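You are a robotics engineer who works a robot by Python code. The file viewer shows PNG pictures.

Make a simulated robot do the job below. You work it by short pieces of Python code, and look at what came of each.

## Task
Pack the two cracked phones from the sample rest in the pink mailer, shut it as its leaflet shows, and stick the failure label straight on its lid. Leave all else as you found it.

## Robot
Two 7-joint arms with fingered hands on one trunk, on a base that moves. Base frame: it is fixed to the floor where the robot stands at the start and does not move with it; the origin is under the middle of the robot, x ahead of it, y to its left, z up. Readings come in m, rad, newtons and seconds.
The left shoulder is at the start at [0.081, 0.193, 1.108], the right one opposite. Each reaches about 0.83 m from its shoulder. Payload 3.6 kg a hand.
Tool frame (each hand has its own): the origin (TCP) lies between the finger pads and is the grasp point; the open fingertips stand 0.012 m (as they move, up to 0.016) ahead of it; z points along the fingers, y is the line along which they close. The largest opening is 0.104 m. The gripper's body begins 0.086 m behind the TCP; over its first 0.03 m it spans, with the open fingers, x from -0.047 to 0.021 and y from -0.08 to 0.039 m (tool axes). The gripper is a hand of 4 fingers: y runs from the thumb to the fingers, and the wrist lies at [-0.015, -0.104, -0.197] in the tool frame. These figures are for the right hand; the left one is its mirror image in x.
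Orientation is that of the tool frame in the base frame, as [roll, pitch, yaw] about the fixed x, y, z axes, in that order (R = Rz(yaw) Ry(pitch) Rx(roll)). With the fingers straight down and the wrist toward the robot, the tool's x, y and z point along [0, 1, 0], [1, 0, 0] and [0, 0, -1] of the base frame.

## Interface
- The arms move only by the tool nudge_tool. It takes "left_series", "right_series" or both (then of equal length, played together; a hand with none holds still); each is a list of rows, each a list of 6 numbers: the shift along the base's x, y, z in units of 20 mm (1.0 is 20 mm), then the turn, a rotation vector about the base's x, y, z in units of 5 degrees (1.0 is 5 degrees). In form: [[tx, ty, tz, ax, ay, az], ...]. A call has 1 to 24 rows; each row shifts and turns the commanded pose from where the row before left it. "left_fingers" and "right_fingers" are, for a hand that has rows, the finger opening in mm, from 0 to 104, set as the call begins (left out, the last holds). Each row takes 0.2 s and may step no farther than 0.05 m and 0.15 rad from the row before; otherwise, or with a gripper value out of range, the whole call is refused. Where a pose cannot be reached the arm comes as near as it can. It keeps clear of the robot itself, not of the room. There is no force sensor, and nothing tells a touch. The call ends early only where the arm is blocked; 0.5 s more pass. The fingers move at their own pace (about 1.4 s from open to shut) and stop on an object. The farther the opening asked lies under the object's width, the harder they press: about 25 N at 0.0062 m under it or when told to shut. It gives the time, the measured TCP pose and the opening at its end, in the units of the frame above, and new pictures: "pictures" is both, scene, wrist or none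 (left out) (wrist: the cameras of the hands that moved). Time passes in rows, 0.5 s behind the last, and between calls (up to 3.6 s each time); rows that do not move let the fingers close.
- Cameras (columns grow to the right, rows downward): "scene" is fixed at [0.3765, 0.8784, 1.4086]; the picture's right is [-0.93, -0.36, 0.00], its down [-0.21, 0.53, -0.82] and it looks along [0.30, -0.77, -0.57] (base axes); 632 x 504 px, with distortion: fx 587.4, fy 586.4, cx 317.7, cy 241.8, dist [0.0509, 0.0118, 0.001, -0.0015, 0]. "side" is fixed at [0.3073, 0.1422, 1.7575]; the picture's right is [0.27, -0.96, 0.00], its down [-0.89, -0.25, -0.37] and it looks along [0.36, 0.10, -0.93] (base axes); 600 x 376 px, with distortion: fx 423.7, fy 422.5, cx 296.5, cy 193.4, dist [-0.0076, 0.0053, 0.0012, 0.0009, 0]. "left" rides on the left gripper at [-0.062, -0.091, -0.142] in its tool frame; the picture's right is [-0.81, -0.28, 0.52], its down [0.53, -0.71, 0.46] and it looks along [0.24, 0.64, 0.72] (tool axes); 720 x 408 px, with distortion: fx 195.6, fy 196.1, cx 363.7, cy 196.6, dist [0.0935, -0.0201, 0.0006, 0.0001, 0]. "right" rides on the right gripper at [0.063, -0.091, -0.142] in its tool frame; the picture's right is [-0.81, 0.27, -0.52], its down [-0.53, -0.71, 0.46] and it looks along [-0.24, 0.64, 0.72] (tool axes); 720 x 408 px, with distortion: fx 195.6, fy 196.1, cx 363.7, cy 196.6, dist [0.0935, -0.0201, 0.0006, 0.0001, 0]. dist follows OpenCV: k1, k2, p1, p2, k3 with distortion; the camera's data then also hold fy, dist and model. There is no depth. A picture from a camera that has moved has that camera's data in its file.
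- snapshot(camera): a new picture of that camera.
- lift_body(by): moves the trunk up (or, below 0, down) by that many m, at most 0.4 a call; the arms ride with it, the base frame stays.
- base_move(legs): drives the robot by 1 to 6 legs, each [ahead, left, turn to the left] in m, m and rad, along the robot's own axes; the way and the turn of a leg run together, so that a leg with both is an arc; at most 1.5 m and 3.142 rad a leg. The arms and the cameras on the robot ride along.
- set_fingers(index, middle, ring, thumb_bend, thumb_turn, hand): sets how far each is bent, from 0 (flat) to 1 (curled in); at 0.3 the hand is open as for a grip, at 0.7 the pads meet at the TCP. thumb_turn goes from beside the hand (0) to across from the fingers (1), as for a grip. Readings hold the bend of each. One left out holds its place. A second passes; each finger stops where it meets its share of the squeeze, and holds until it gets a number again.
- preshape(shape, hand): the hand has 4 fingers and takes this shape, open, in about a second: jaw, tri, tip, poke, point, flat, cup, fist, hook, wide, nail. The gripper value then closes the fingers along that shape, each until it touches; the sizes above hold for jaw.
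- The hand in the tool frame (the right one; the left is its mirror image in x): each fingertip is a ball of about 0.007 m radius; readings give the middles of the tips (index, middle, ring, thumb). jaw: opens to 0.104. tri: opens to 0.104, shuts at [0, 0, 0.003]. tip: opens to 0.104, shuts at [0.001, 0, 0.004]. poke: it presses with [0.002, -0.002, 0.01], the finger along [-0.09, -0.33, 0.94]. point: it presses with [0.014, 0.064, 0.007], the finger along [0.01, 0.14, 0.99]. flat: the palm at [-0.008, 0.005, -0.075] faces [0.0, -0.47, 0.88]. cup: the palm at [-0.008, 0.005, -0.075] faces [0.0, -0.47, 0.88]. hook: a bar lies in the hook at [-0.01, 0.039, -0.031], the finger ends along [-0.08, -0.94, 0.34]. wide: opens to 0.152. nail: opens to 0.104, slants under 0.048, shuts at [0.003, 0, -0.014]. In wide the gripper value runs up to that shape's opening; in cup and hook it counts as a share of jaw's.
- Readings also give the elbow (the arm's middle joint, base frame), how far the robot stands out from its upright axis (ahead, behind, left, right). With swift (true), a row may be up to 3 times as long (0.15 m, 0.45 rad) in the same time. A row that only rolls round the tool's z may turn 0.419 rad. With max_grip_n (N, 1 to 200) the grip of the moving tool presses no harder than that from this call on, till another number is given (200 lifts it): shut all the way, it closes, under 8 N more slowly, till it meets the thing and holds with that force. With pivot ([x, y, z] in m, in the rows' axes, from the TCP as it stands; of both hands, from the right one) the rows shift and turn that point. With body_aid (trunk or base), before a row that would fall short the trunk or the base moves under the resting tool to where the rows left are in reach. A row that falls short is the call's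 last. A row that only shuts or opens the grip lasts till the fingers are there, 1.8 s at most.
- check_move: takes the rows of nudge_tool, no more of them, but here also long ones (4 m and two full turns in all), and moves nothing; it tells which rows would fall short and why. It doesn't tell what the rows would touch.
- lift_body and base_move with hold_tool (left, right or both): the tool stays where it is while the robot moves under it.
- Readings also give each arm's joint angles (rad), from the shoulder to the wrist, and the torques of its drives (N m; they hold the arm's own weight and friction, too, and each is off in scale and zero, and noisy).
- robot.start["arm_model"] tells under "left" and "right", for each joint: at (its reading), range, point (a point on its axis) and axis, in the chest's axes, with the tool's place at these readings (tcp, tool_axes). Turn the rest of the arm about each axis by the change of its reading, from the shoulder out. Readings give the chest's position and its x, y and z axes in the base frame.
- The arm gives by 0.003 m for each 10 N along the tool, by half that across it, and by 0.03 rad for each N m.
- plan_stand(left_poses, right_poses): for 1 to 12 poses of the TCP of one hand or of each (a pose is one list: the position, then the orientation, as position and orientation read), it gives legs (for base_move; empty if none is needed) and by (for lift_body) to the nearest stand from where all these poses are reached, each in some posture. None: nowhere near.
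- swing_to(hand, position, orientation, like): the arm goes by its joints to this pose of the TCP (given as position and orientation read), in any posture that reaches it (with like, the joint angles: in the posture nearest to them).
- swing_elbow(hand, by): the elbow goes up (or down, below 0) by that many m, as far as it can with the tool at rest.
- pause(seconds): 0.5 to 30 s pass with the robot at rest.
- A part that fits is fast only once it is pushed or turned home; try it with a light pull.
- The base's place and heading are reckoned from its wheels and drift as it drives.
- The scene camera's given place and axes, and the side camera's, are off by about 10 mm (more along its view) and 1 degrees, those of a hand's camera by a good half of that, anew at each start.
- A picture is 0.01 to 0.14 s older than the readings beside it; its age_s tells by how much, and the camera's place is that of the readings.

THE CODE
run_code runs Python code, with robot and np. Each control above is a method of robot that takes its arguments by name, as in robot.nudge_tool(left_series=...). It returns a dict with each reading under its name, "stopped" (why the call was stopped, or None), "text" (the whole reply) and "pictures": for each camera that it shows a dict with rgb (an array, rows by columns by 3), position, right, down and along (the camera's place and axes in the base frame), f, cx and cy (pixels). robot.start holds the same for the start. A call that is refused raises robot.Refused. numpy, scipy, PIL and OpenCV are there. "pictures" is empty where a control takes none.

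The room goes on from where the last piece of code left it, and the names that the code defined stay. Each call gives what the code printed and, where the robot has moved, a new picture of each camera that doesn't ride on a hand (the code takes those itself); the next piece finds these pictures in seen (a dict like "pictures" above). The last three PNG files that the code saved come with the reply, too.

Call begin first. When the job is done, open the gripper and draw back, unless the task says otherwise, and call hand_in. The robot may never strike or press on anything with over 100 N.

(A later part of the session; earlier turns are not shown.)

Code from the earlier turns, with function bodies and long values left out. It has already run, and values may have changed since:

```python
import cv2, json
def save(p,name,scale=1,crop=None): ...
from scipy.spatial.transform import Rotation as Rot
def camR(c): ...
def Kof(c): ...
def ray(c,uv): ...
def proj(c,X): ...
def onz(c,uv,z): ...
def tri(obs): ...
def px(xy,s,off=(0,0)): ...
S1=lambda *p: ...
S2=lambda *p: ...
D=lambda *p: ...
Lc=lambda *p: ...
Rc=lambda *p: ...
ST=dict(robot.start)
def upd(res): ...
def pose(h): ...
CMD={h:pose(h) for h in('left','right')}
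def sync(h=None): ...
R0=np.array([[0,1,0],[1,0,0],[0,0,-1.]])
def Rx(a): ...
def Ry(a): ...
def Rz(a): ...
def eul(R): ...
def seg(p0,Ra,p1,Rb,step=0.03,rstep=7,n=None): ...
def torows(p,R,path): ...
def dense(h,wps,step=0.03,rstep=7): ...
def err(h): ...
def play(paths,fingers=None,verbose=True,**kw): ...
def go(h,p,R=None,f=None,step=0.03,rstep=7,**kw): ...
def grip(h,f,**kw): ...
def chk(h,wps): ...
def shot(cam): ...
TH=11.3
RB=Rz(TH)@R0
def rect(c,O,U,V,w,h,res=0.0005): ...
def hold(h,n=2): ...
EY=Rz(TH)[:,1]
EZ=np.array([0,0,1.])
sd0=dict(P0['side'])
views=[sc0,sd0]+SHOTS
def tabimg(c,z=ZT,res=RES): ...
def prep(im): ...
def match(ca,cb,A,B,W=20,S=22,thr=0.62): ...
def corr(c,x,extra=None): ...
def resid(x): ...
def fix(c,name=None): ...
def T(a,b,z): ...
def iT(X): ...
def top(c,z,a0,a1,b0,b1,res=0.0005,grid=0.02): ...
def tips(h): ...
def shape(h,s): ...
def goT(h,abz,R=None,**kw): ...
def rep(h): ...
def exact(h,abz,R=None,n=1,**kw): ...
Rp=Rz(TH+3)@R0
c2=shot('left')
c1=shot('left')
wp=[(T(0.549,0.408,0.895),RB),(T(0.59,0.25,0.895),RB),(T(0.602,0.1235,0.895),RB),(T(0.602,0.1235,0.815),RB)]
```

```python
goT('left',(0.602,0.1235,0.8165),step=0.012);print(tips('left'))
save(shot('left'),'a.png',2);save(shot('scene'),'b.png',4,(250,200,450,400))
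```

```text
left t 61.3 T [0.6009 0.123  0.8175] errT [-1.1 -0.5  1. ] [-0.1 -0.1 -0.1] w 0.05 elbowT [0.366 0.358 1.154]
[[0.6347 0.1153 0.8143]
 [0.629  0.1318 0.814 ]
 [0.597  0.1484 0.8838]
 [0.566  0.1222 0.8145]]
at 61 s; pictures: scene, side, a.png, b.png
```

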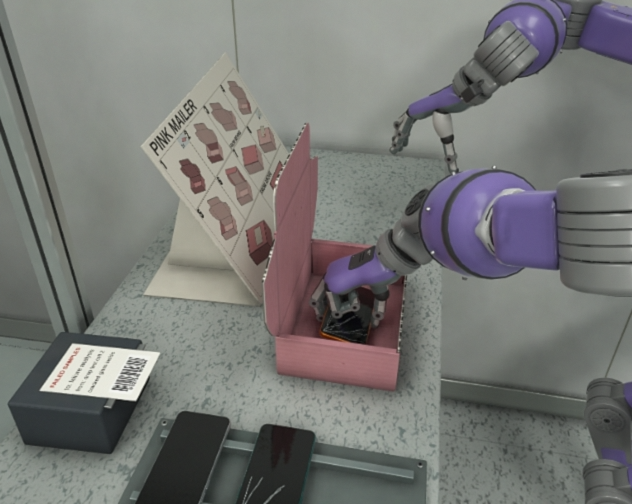

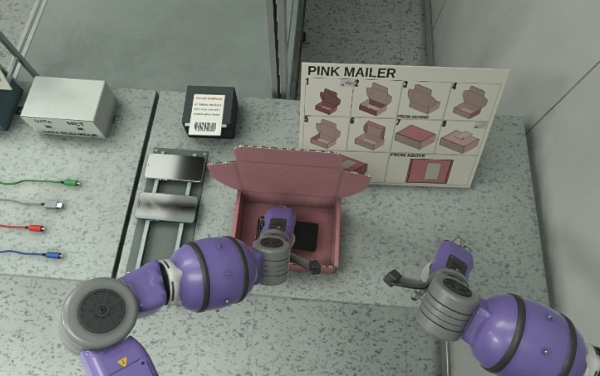

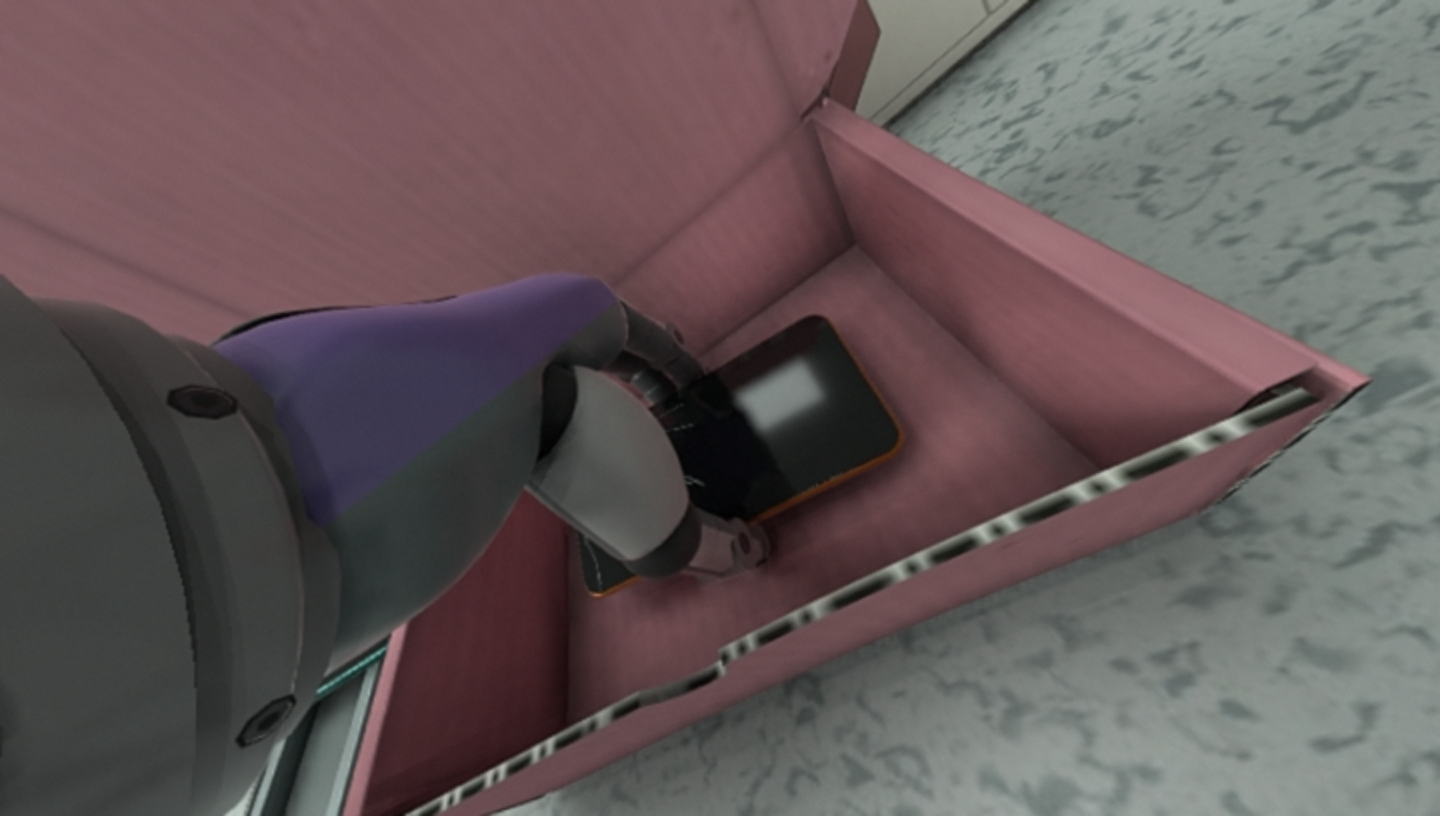

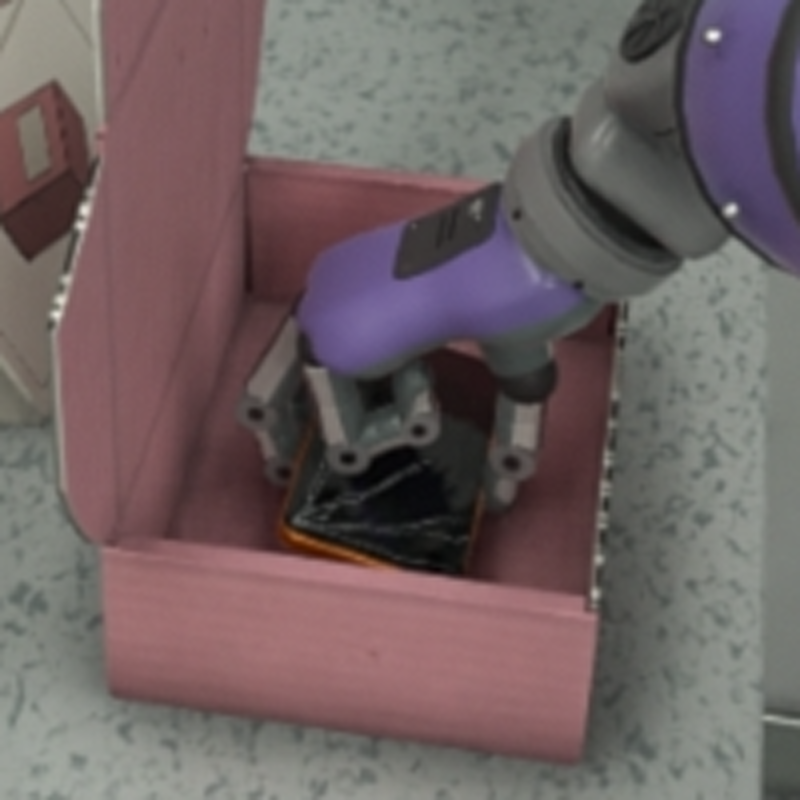

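```python
goT('left',(0.602,0.1235,0.8145),step=0.002)
for w in (56,62,68,76):
    grip('left',w,verbose=False);print(w,ST['left_grip_width'],tips('left')[[0,1,3]].ravel())
goT('left',(0.602,0.1235,0.85),step=0.008)
goT('left',(0.595,0.1235,0.905),step=0.015)
save(shot('left'),'a.png',2)
```

```text
left t 61.8 T [0.6019 0.1226 0.8157] errT [-0.1 -0.9  1.2] [-0.1 -0.1 -0.1] w 0.05 elbowT [0.367 0.356 1.152]
56 0.0569 [0.6371 0.116  0.8118 0.6327 0.134  0.8123 0.5621 0.1235 0.8125]
62 0.0632 [0.6416 0.1173 0.8115 0.6353 0.1334 0.8129 0.5607 0.1234 0.813 ]
68 0.0713 [0.6438 0.1143 0.8124 0.6455 0.1323 0.8122 0.5602 0.1238 0.8124]
76 0.0778 [0.6462 0.1143 0.812  0.6457 0.1323 0.8116 0.5551 0.1232 0.8128]
left t 66.6 T [0.602  0.1227 0.8494] errT [ 0.  -0.8 -0.6] [-0.  -0.1 -0. ] w 0.0779 elbowT [0.358 0.362 1.17 ]
left t 67.7 T [0.5932 0.1228 0.9061] errT [-1.8 -0.7  1.1] [-0.  -0.1 -0. ] w 0.0779 elbowT [0.348 0.372 1.192]
at 68 s; pictures: scene, side, a.png
```

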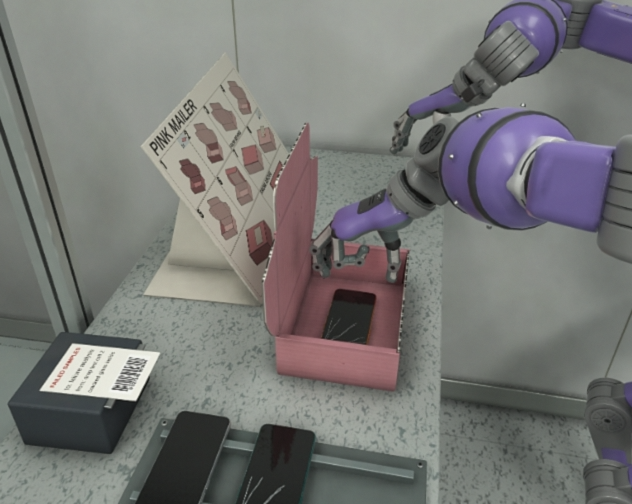

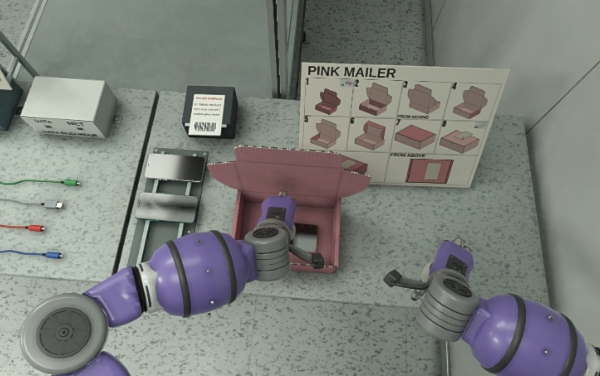

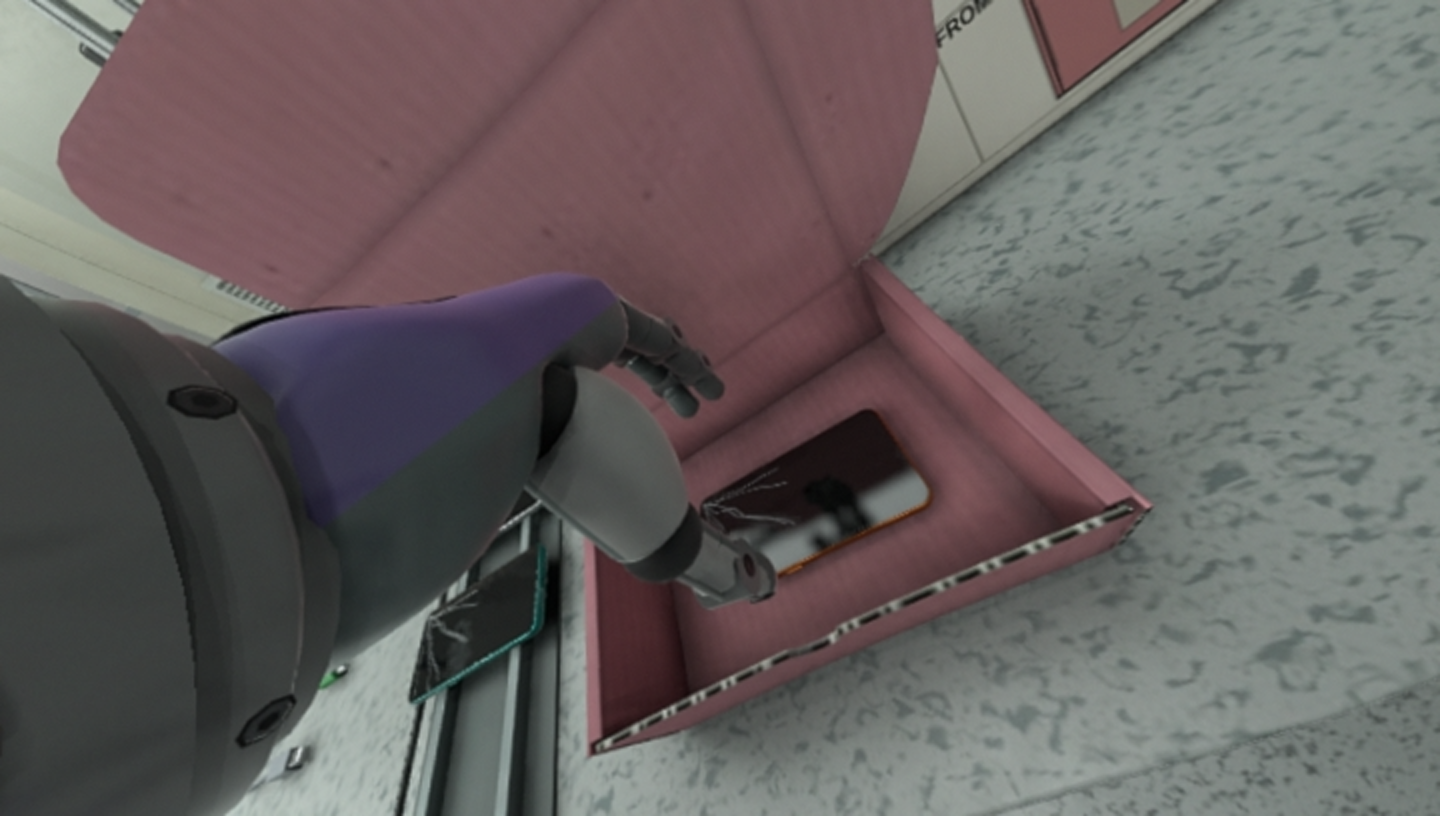

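```python
wp=[(T(0.58,0.30,0.905),RB),(T(0.60,0.4085,0.89),RB),(T(0.6435,0.4085,0.86),RB)]
play({'left':dense('left',wp,step=0.025)},{'left':84});rep('left')
exact('left',(0.6435,0.4085,0.845),RB,step=0.01)
exact('left',(0.6435,0.4085,0.820),RB,step=0.006)
print(tips('left'))
c1=shot('left')
grip('left',59,max_grip_n=10);print(ST['left_grip_width'],tips('left'));hold('left',2)
goT('left',iT(CMD['left'][0])+[0,0,0.012],step=0.003);print(tips('left'))
c2=shot('left')
save(np.hstack([c1['rgb'][150:330,310:480],c2['rgb'][150:330,310:480]]),'a.png',5)
```

```text
left t 71.4 p [0.552  0.5259 0.8585] err [ 1.  -0.8 -1.5] [ 0.  -0.1 -0. ] w 0.0858
left t 71.4 T [0.6443 0.4075 0.8585] errT [ 0.8 -1.  -1.5] [-0.  -0.1 -0. ] w 0.0858 elbowT [0.264 0.45  1.132]
left t 72.3 T [0.6454 0.4083 0.8456] errT [ 1.9 -0.2  0.6] [ 0.1 -0.1 -0. ] w 0.0858 elbowT [0.268 0.45  1.137]
left t 73.0 T [0.6427 0.4066 0.8443] errT [ 1.2 -2.  -0.1] [ 0.1 -0.1 -0. ] w 0.0858 elbowT [0.262 0.447 1.134]
left t 74.4 T [0.6443 0.4084 0.8186] errT [ 0.8 -0.1 -1.4] [-0.  -0.1 -0. ] w 0.0858 elbowT [0.271 0.445 1.132]
left t 74.8 T [0.6425 0.4085 0.8213] errT [-0.2 -0.1 -0.1] [-0.  -0.1 -0. ] w 0.0858 elbowT [0.272 0.444 1.132]
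[[0.6916 0.3998 0.8173]
 [0.691  0.4167 0.8176]
 [0.6354 0.4328 0.8761]
 [0.5926 0.4084 0.8186]]
left t 76.1 p [0.55   0.5268 0.8211] err [-0.2  0.2 -0.3] [ 0.  -0.1 -0. ] w 0.0641
0.0641 [[0.6817 0.4003 0.8172]
 [0.6818 0.4169 0.8175]
 [0.6357 0.4341 0.8825]
 [0.602  0.4094 0.8176]]
left t 78.0 T [0.6419 0.4078 0.8341] errT [-0.8 -0.8  0.7] [ 0.1 -0.1 -0. ] w 0.0634 elbowT [0.266 0.448 1.134]
[[0.681  0.3993 0.8302]
 [0.6804 0.4167 0.8304]
 [0.6365 0.4326 0.8992]
 [0.6013 0.4084 0.8306]]
at 78 s; pictures: scene, side, a.png
```

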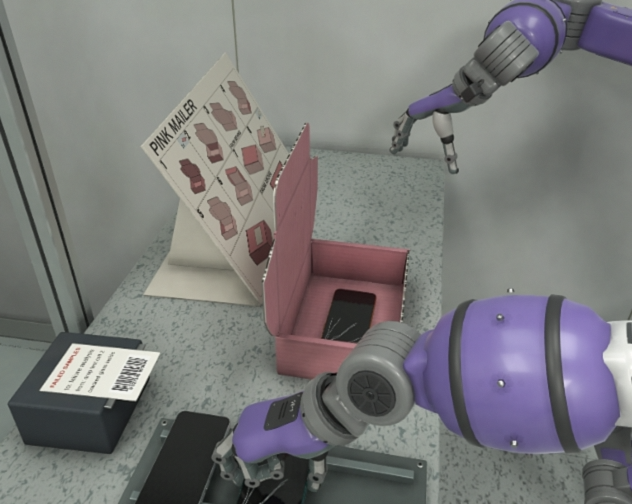

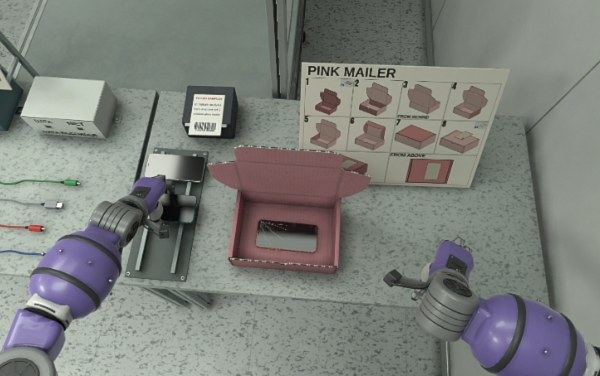

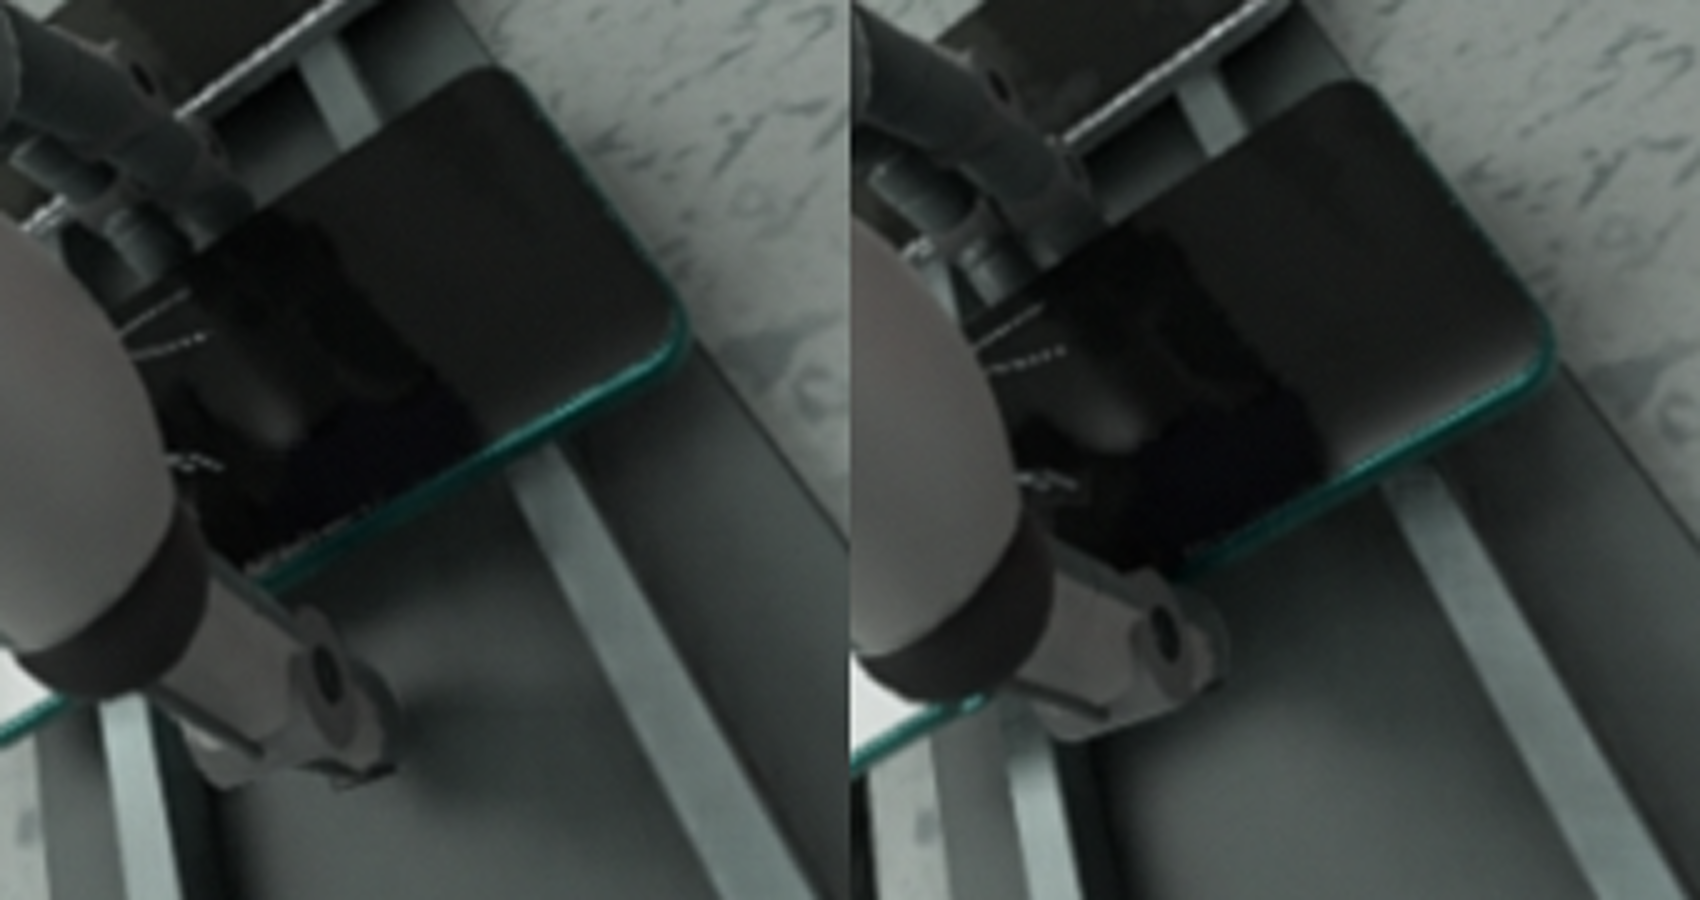

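```python
def SN(n): 
    c=dict(seen[n]);c['name']=n;return c
ims=[top(c,0.812,0.51,0.70,0.0,0.25,res=0.0003) for c in (SN('side'),SN('scene'))]
save(np.hstack(ims),'a.png')
```

```text
at 78 s; pictures: a.png
```

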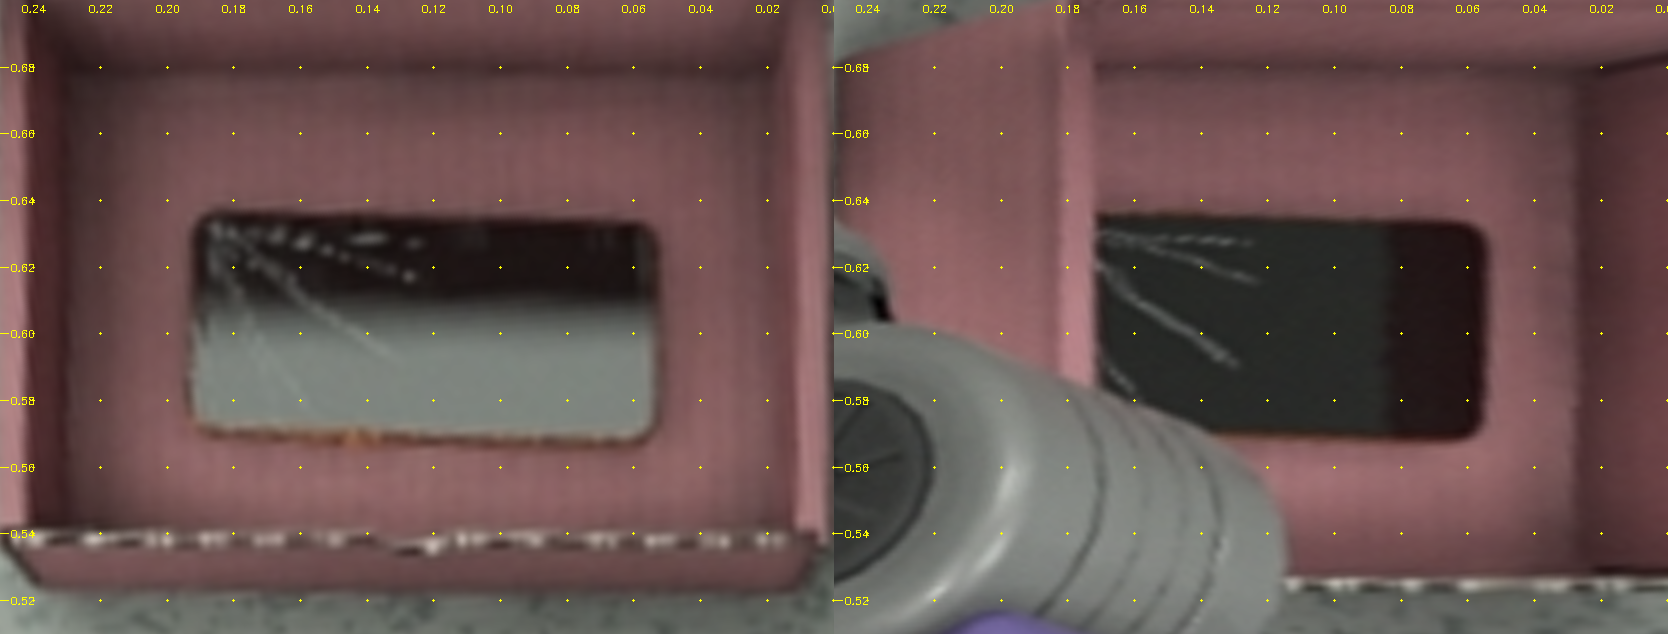

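```python
Rp=Rz(TH-1)@R0
wp=[(T(0.635,0.408,0.85),RB),(T(0.595,0.408,0.895),RB),(T(0.595,0.25,0.895),RB),(T(0.6025,0.1235,0.895),Rp),(T(0.6025,0.1235,0.83),Rp)]
play({'left':dense('left',wp,step=0.015)});rep('left');print(tips('left'))
save(shot('left'),'a.png',4,(280,130,520,340));save(shot('scene'),'b.png',4,(250,200,450,400))
```

```text
left t 85.4 p [0.5664 0.238  0.8306] err [-0.2 -1.2  0.6] [ 0.1 -0.1  0.1] w 0.0627
left t 85.4 T [0.6021 0.1224 0.8306] errT [-0.4 -1.1  0.6] [ 0.1 -0.1  0.1] w 0.0627 elbowT [0.365 0.359 1.159]
[[0.641  0.1133 0.8267]
 [0.6415 0.1304 0.8261]
 [0.5971 0.1473 0.8957]
 [0.5618 0.1231 0.8277]]
at 85 s; pictures: scene, side, a.png, b.png
```

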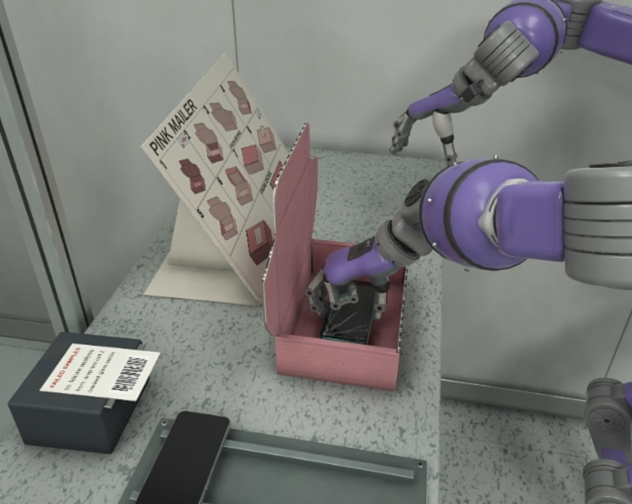

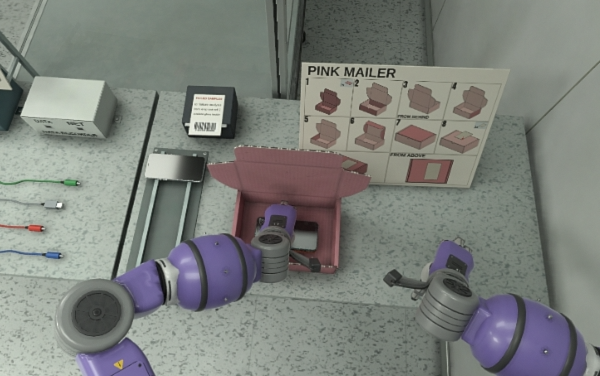

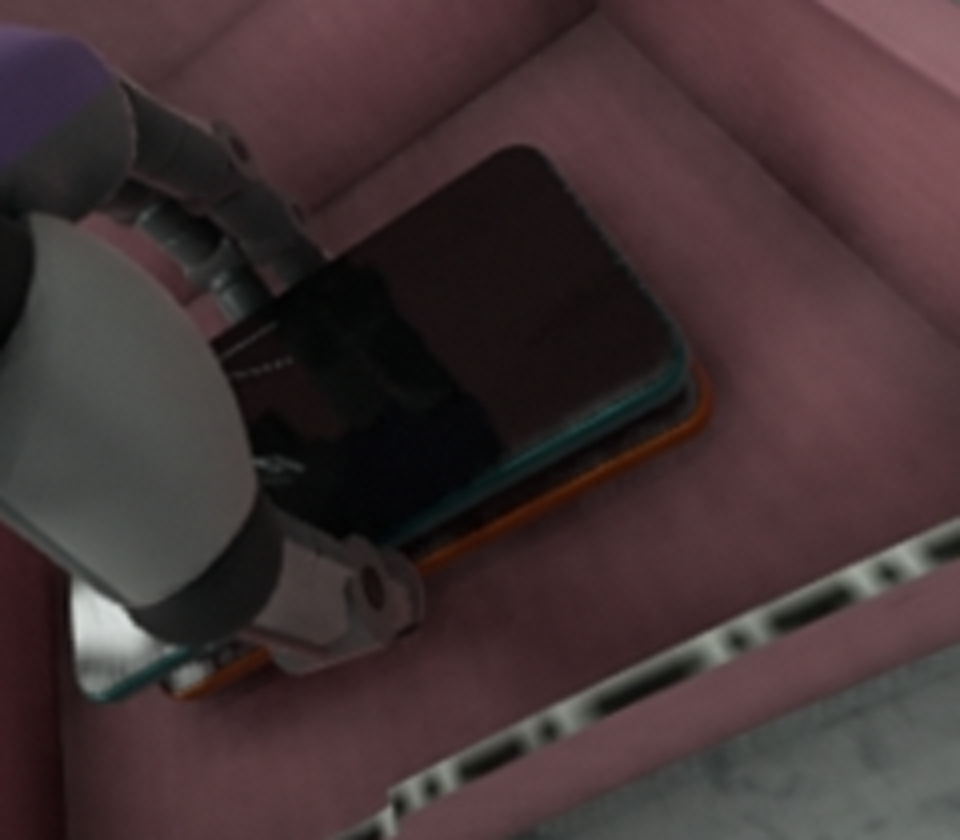

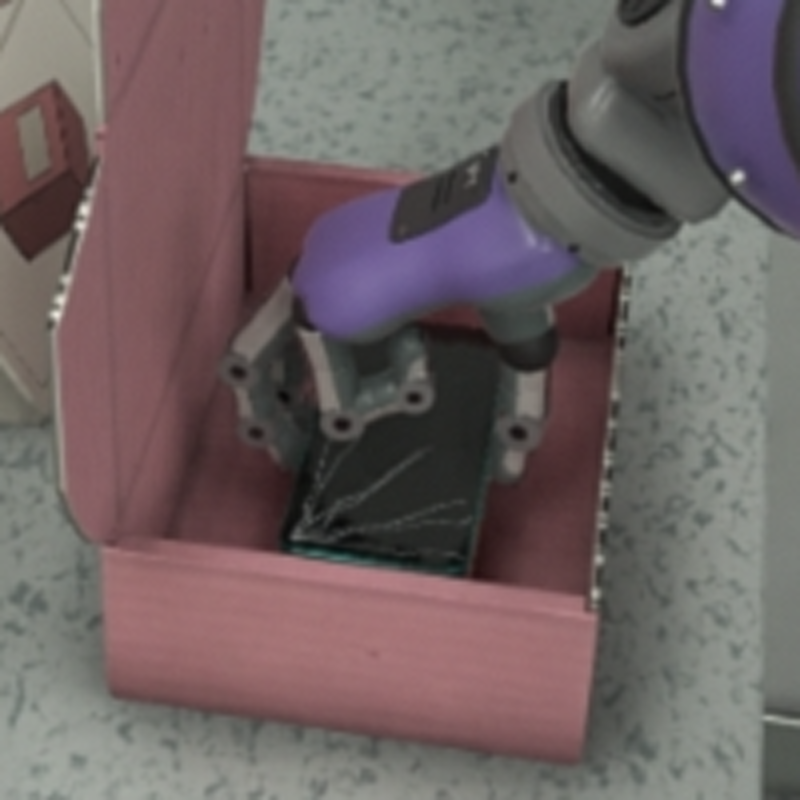

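```python
goT('left',(0.603,0.1235,0.818),step=0.003);print(tips('left'))
for w in (68,76):
    grip('left',w,verbose=False);print(w,ST['left_grip_width'],tips('left')[[0,1,3]].ravel())
goT('left',(0.602,0.1235,0.85),step=0.008)
goT('left',(0.595,0.1235,0.905),step=0.015)
save(shot('left'),'a.png',2)
goT('left',(0.50,0.30,0.98),step=0.025)
cL=shot('left');save(cL,'b.png',2)
```

```text
left t 86.7 T [0.6027 0.1222 0.8183] errT [-0.3 -1.3  0.3] [ 0.1 -0.1  0. ] w 0.0627 elbowT [0.367 0.358 1.155]
[[0.6417 0.113  0.8144]
 [0.6422 0.1301 0.8138]
 [0.5978 0.1471 0.8834]
 [0.5624 0.1229 0.8154]]
68 0.0679 [0.644  0.1128 0.8143 0.6446 0.1306 0.8142 0.5612 0.1226 0.8148]
76 0.0753 [0.6462 0.1125 0.8149 0.6483 0.1304 0.8143 0.5573 0.1232 0.8153]
left t 89.7 T [0.6023 0.1245 0.85  ] errT [0.3 1.  0. ] [ 0.1 -0.1  0. ] w 0.076 elbowT [0.359 0.361 1.17 ]
left t 90.9 T [0.5936 0.1234 0.9062] errT [-1.4 -0.1  1.2] [ 0.1 -0.1  0. ] w 0.076 elbowT [0.344 0.371 1.196]
left t 93.2 T [0.4985 0.3009 0.9786] errT [-1.5  0.9 -1.4] [-0.1 -0.3  0. ] w 0.076 elbowT [0.177 0.479 1.073]
at 93 s; pictures: scene, side, a.png, b.png
```

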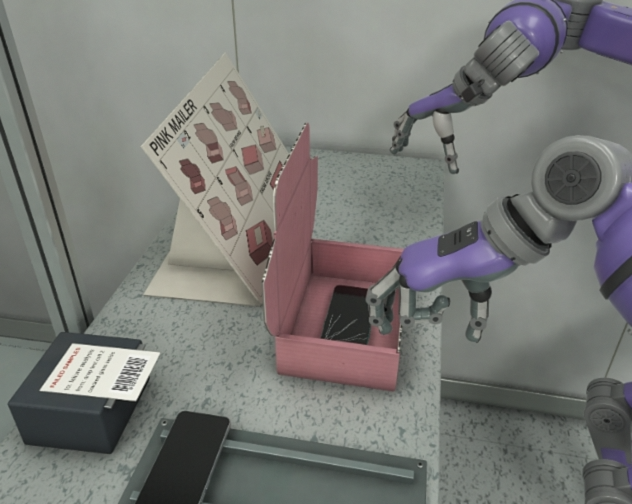

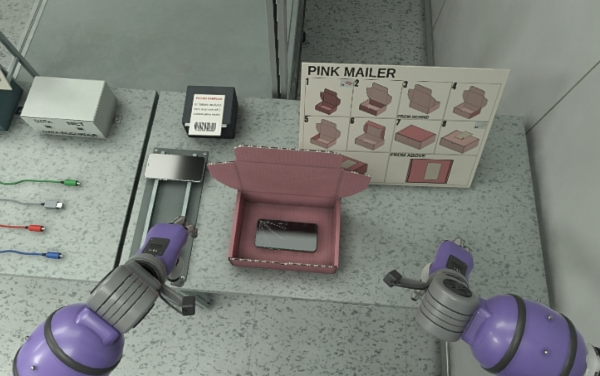

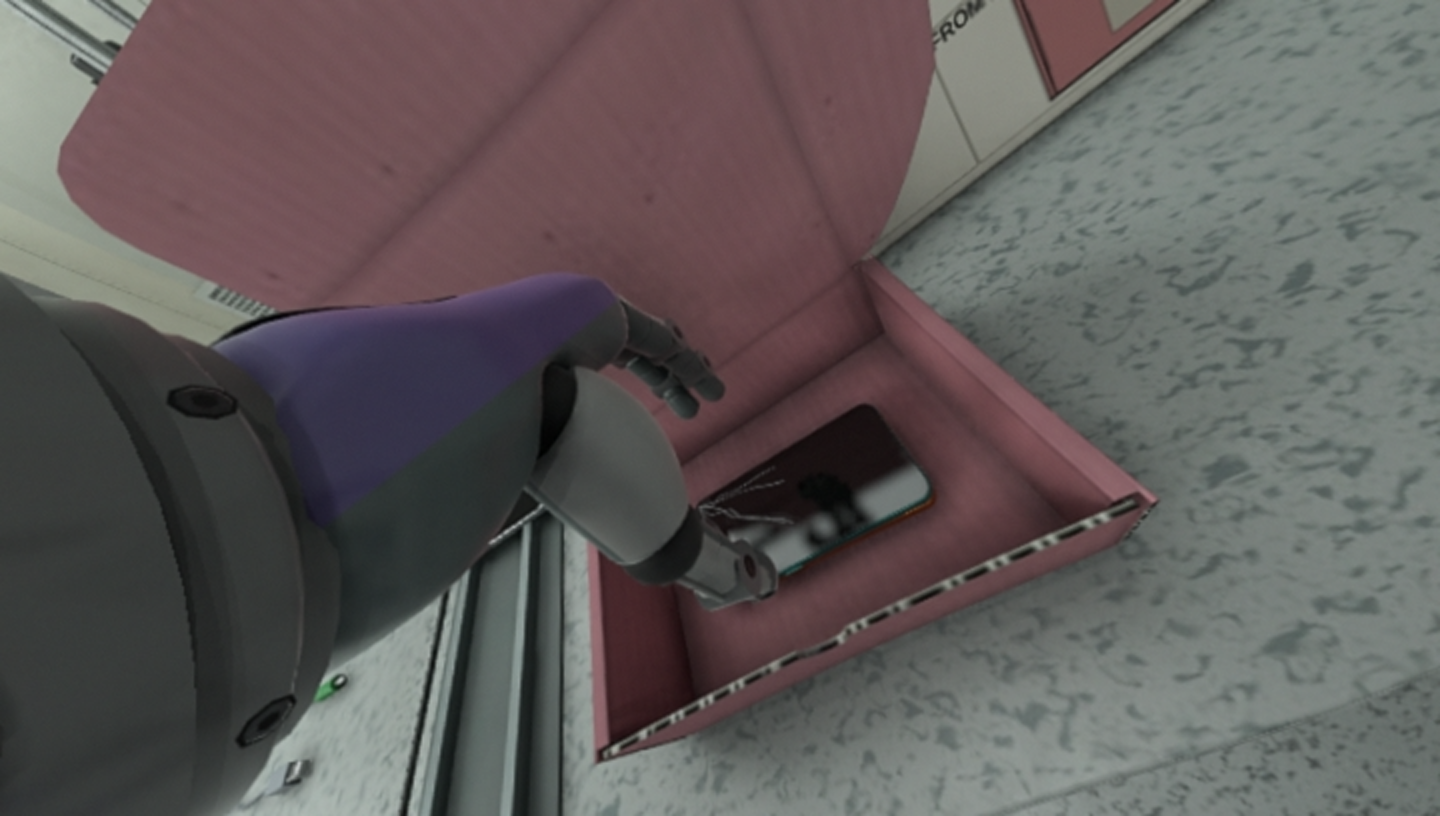

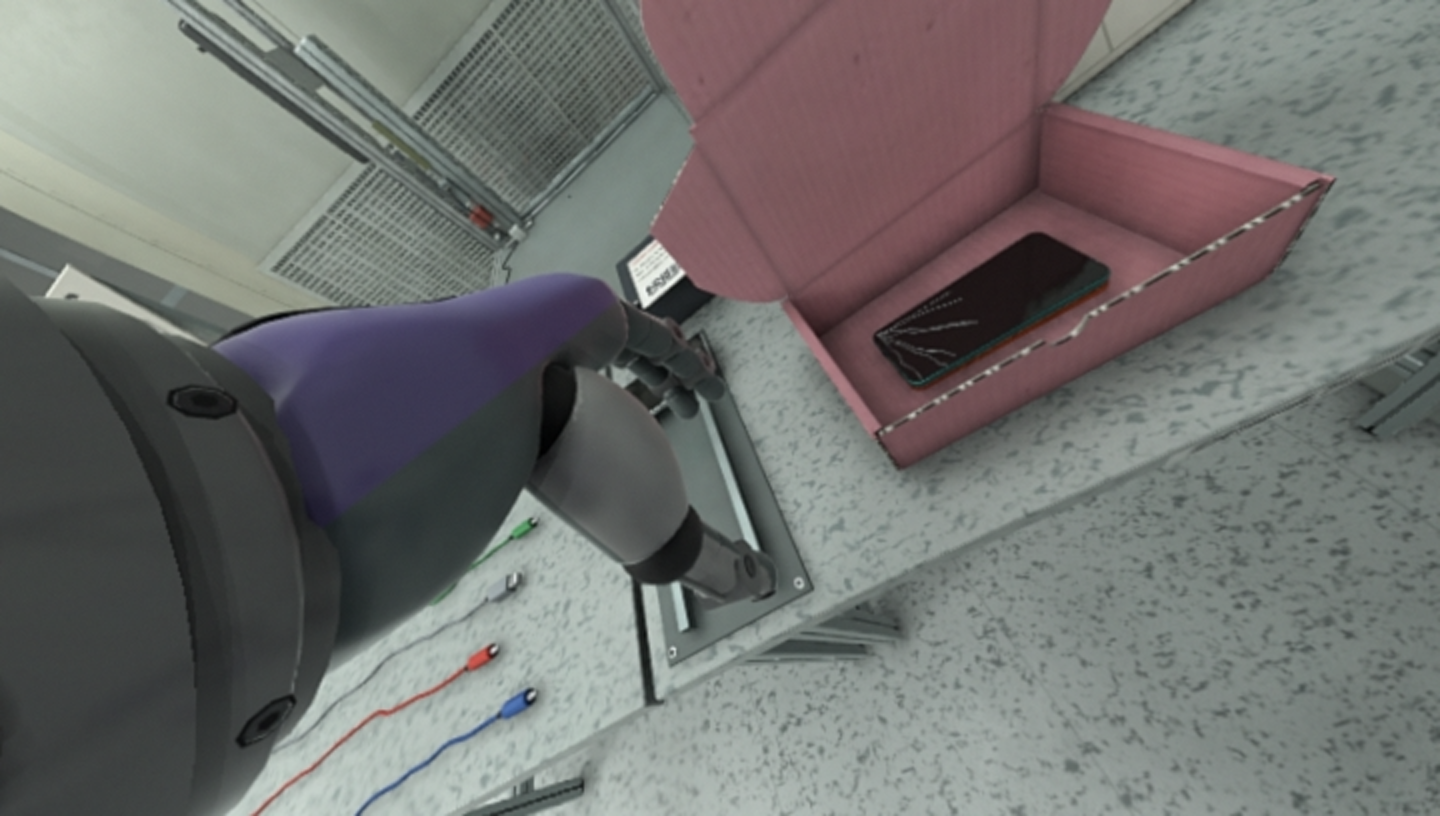

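```python
def front(c,a,b0,b1,z0,z1,res=0.0005,grid=0.02):
    im=rect(fix(c),T(a,b1,z1),-EY,-EZ,b1-b0,z1-z0,res).copy()
    for z in np.arange(np.ceil(z0/grid)*grid,z1,grid):
        y=int(round((z1-z)/res));cv2.putText(im,'%.2f'%z,(2,y+4),0,0.35,(255,255,0),1)
        for b in np.arange(np.ceil(b0/grid)*grid,b1,grid): cv2.circle(im,(int(round((b1-b)/res)),y),1,(255,255,0),-1)
    for b in np.arange(np.ceil(b0/grid)*grid,b1,grid): cv2.putText(im,'%.2f'%b,(int(round((b1-b)/res))-12,12),0,0.35,(255,255,0),1)
    return im
ims=[front(c,0.6812,-0.07,0.32,0.84,1.11) for c in (views[2],views[3],cL,sd0)]
save(np.vstack([np.hstack(ims[:2]),np.hstack(ims[2:])]),'a.png')
```

```text
at 93 s; pictures: a.png
```

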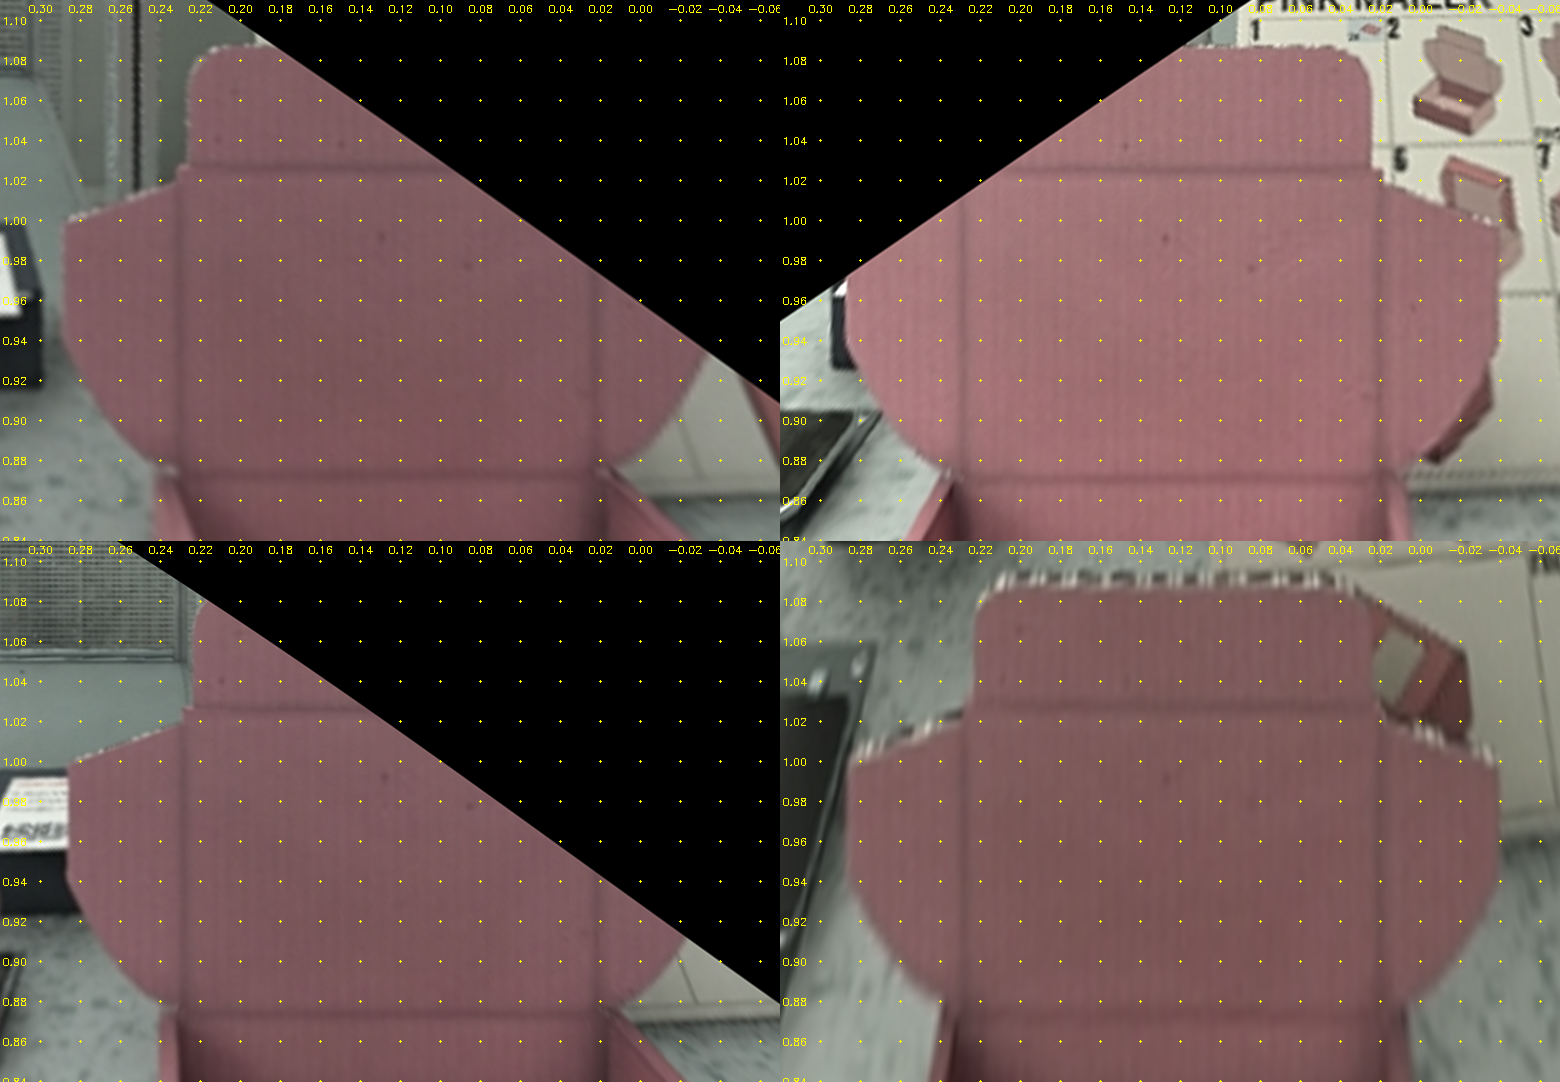

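```python
AM=robot.start['arm_model']
def chest(): 
    return np.array(ST['chest position']),np.array(ST['chest axes']).T
def fk(h,q,ch=None):
    m=AM[h];R=np.eye(3);t=np.zeros(3);pts=[];axs=[]
    for i in range(7):
        ax=np.array(m['axis'][i]);ax=ax/np.linalg.norm(ax);p=np.array(m['point'][i])
        pts.append(R@p+t);axs.append(R@ax)
        Ri=Rot.from_rotvec(ax*(q[i]-m['at'][i])).as_matrix()
        t=t+R@(p-Ri@p);R=R@Ri
    cp,cR=ch or chest()
    return cp+cR@(R@np.array(m['tcp'])+t),cR@R@np.array(m['tool_axes']).T,cp+np.array(pts)@cR.T,np.array(axs)@cR.T
for h in('left','right'):
    p,R,pts,ax=fk(h,ST[h+'_joint angles']);print(h,ST[h+'_joint angles'],p-pose(h)[0],np.degrees(Rot.from_matrix(R@pose(h)[1].T).as_rotvec()),pts[3],ST[h+'_elbow'])
    print((pts-p)@R)
q=[-0.164,1.103,1.56,2.203,1.599,-1.759,0.166]
ch0=(np.zeros(3),np.eye(3))
print(fk('left',q,ch0)[:2]);print(fk('right',q,ch0)[:2])
def ik(h,p,R,q0,ch=None,w=0.02,qref=None):
    lo,hi=np.array(AM[h]['range']).T;q=np.clip(np.array(q0,float),lo+.01,hi-.01);mid=(lo+hi)/2 if qref is None else np.array(qref)
    for it in range(60):
        P,Q,pts,ax=fk(h,q,ch)
        e=np.r_[p-P,0.3*Rot.from_matrix(R@Q.T).as_rotvec()]
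        J=np.vstack([np.cross(ax,P-pts).T,0.3*ax.T])
        Jp=J.T@np.linalg.inv(J@J.T+1e-4*np.eye(6))
        dq=Jp@e+(np.eye(7)-Jp@J)@((mid-q)*w*(it<40))
        dq*=min(1,0.4/max(1e-9,abs(dq).max()));q=np.clip(q+dq,lo+.01,hi-.01)
        if it>40 and np.linalg.norm(e)<1e-4:break
    return q,np.linalg.norm(e),pts
print(ST['trunk travel left (down, up)'], ST['robot x, y, heading'])
```

```text
left [-0.019, 1.403, 0.934, 2.218, 1.25, -1.426, 0.679] [-0.0002 -0.0001  0.0004] [ 0.0313  0.0175 -0.1152] [0.0789 0.504  1.072 ] [0.0798, 0.5049, 1.0729]
[[-0.2022 -0.3908 -0.1283]
 [-0.1353 -0.3787 -0.1283]
 [-0.0429 -0.3709 -0.1153]
 [ 0.1716 -0.3251 -0.0945]
 [ 0.1366 -0.2419 -0.1291]
 [ 0.015  -0.1045 -0.1972]
 [ 0.015  -0.0714 -0.1533]]
right [2.246, 0.513, -1.574, 1.937, -2.101, 1.702, -1.415] [-0.0005  0.0011  0.0001] [ 0.0602  0.1481 -0.0896] [ 0.3648 -0.3206  1.1376] [0.3637, -0.3211, 1.1404]
[[-0.2163 -0.409  -0.1596]
 [-0.2801 -0.3858 -0.1596]
 [-0.2956 -0.2938 -0.1685]
 [-0.3028 -0.0747 -0.1907]
 [-0.2068 -0.065  -0.1949]
 [-0.0149 -0.1045 -0.1973]
 [-0.0149 -0.0713 -0.1533]]
(array([0.2448, 0.4506, 0.0599]), array([[ 0.0021,  0.8466,  0.5322],
       [ 1.    , -0.0022, -0.0003],
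       [ 0.001 ,  0.5322, -0.8466]]))
(array([ 0.2449, -0.4506,  0.0599]), array([[-0.0021,  0.8466,  0.5322],
       [ 1.    ,  0.0024,  0.0001],
       [-0.0011,  0.5322, -0.8466]]))
[-0.34, 0.197] [0.0006, 0.0032, -0.004]
at 93 s; pictures: none, as the robot has not moved
```

```python
play({'left':dense('left',[([0.38,0.36,1.0],R0)],step=0.02),'right':dense('right',[([0.42,-0.04,1.02],Rz(-10)@R0)],step=0.02)})
rep('right')
res=upd(robot.base_move(legs=[[0.005,0.124,0],[0,0,0.201]]));print(res['stopped'],ST['robot x, y, heading']);sync()
rep('left');rep('right')
```

```text
left t 95.1 p [0.3778 0.36   1.0024] err [-2.2  0.   2.4] [ 0.1 -0.3  0. ] w 0.076
right t 95.1 p [ 0.4196 -0.0411  1.0188] err [-0.4 -1.1 -1.2] [-0.2 -0.1 -0.1] w 0.1038
right t 95.1 T [ 0.4034 -0.1225  1.0188] errT [-0.6 -1.  -1.2] [-0.2 -0.1 -0.1] w 0.1038 elbowT [ 0.275 -0.388  1.212]
None [0.004, 0.1238, 0.198]
left t 97.7 T [0.406  0.4814 1.0011] errT [0. 0. 0.] [0. 0. 0.] w 0.076 elbowT [0.086 0.619 1.048]
right t 97.7 T [0.4478 0.0805 1.0182] errT [0. 0. 0.] [0. 0. 0.] w 0.1038 elbowT [ 0.375 -0.203  1.21 ]
at 98 s; pictures: scene, side
```

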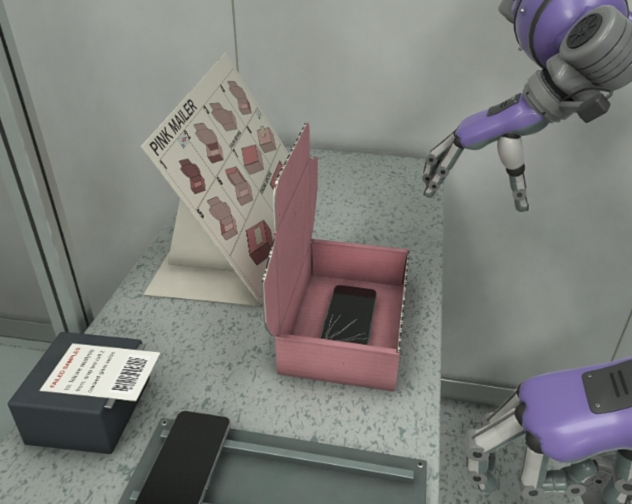

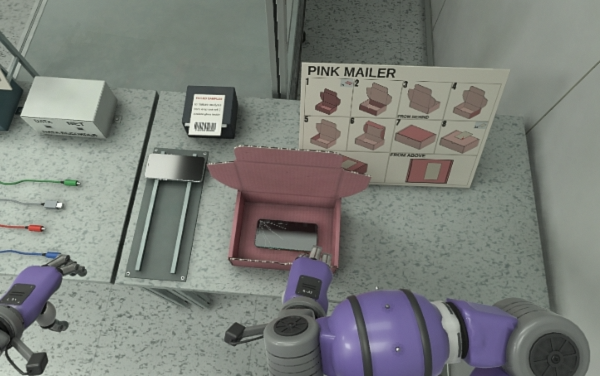

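```python
res=upd(robot.lift_body(by=0.10));print(res['stopped'],ST['chest position'],ST['chest axes'],ST['trunk travel left (down, up)'],ST['stands out']);sync()
rep('left');rep('right');print(ST['left_joint angles'],ST['right_joint angles'])
QN=[0.3,0.9,0.8,1.9,1.3,-1.3,0.5]
q,e,pts=ik('right',T(0.45,-0.12,1.08),RB,QN,qref=QN);print(q,e,iT(pts[3]),iT(pts[1]))
```

```text
None [0.0471, 0.1313, 1.2157] [[0.8902, 0.1828, -0.4172], [-0.2012, 0.9796, -0.0001], [0.4087, 0.084, 0.9088]] [-0.438, 0.098] [0.495, 0.26, 0.569, 0.386]
left t 99.5 T [0.406  0.4827 1.1015] errT [0. 0. 0.] [0. 0. 0.] w 0.076 elbowT [0.095 0.615 1.129]
right t 99.5 T [0.449  0.0798 1.1175] errT [0. 0. 0.] [0. 0. 0.] w 0.1038 elbowT [ 0.369 -0.199  1.269]
[0.269, 1.271, 0.721, 2.316, 1.346, -1.63, 0.529] [2.204, 0.517, -1.374, 2.234, -1.88, 1.887, -1.354]
[-0.0605  1.8966  0.6711  2.4058  1.2886 -1.151   1.1646] 2.115399473776525e-07 [ 0.168  -0.3624  1.2999] [ 0.0911 -0.073   1.2074]
at 99 s; pictures: scene, side
```

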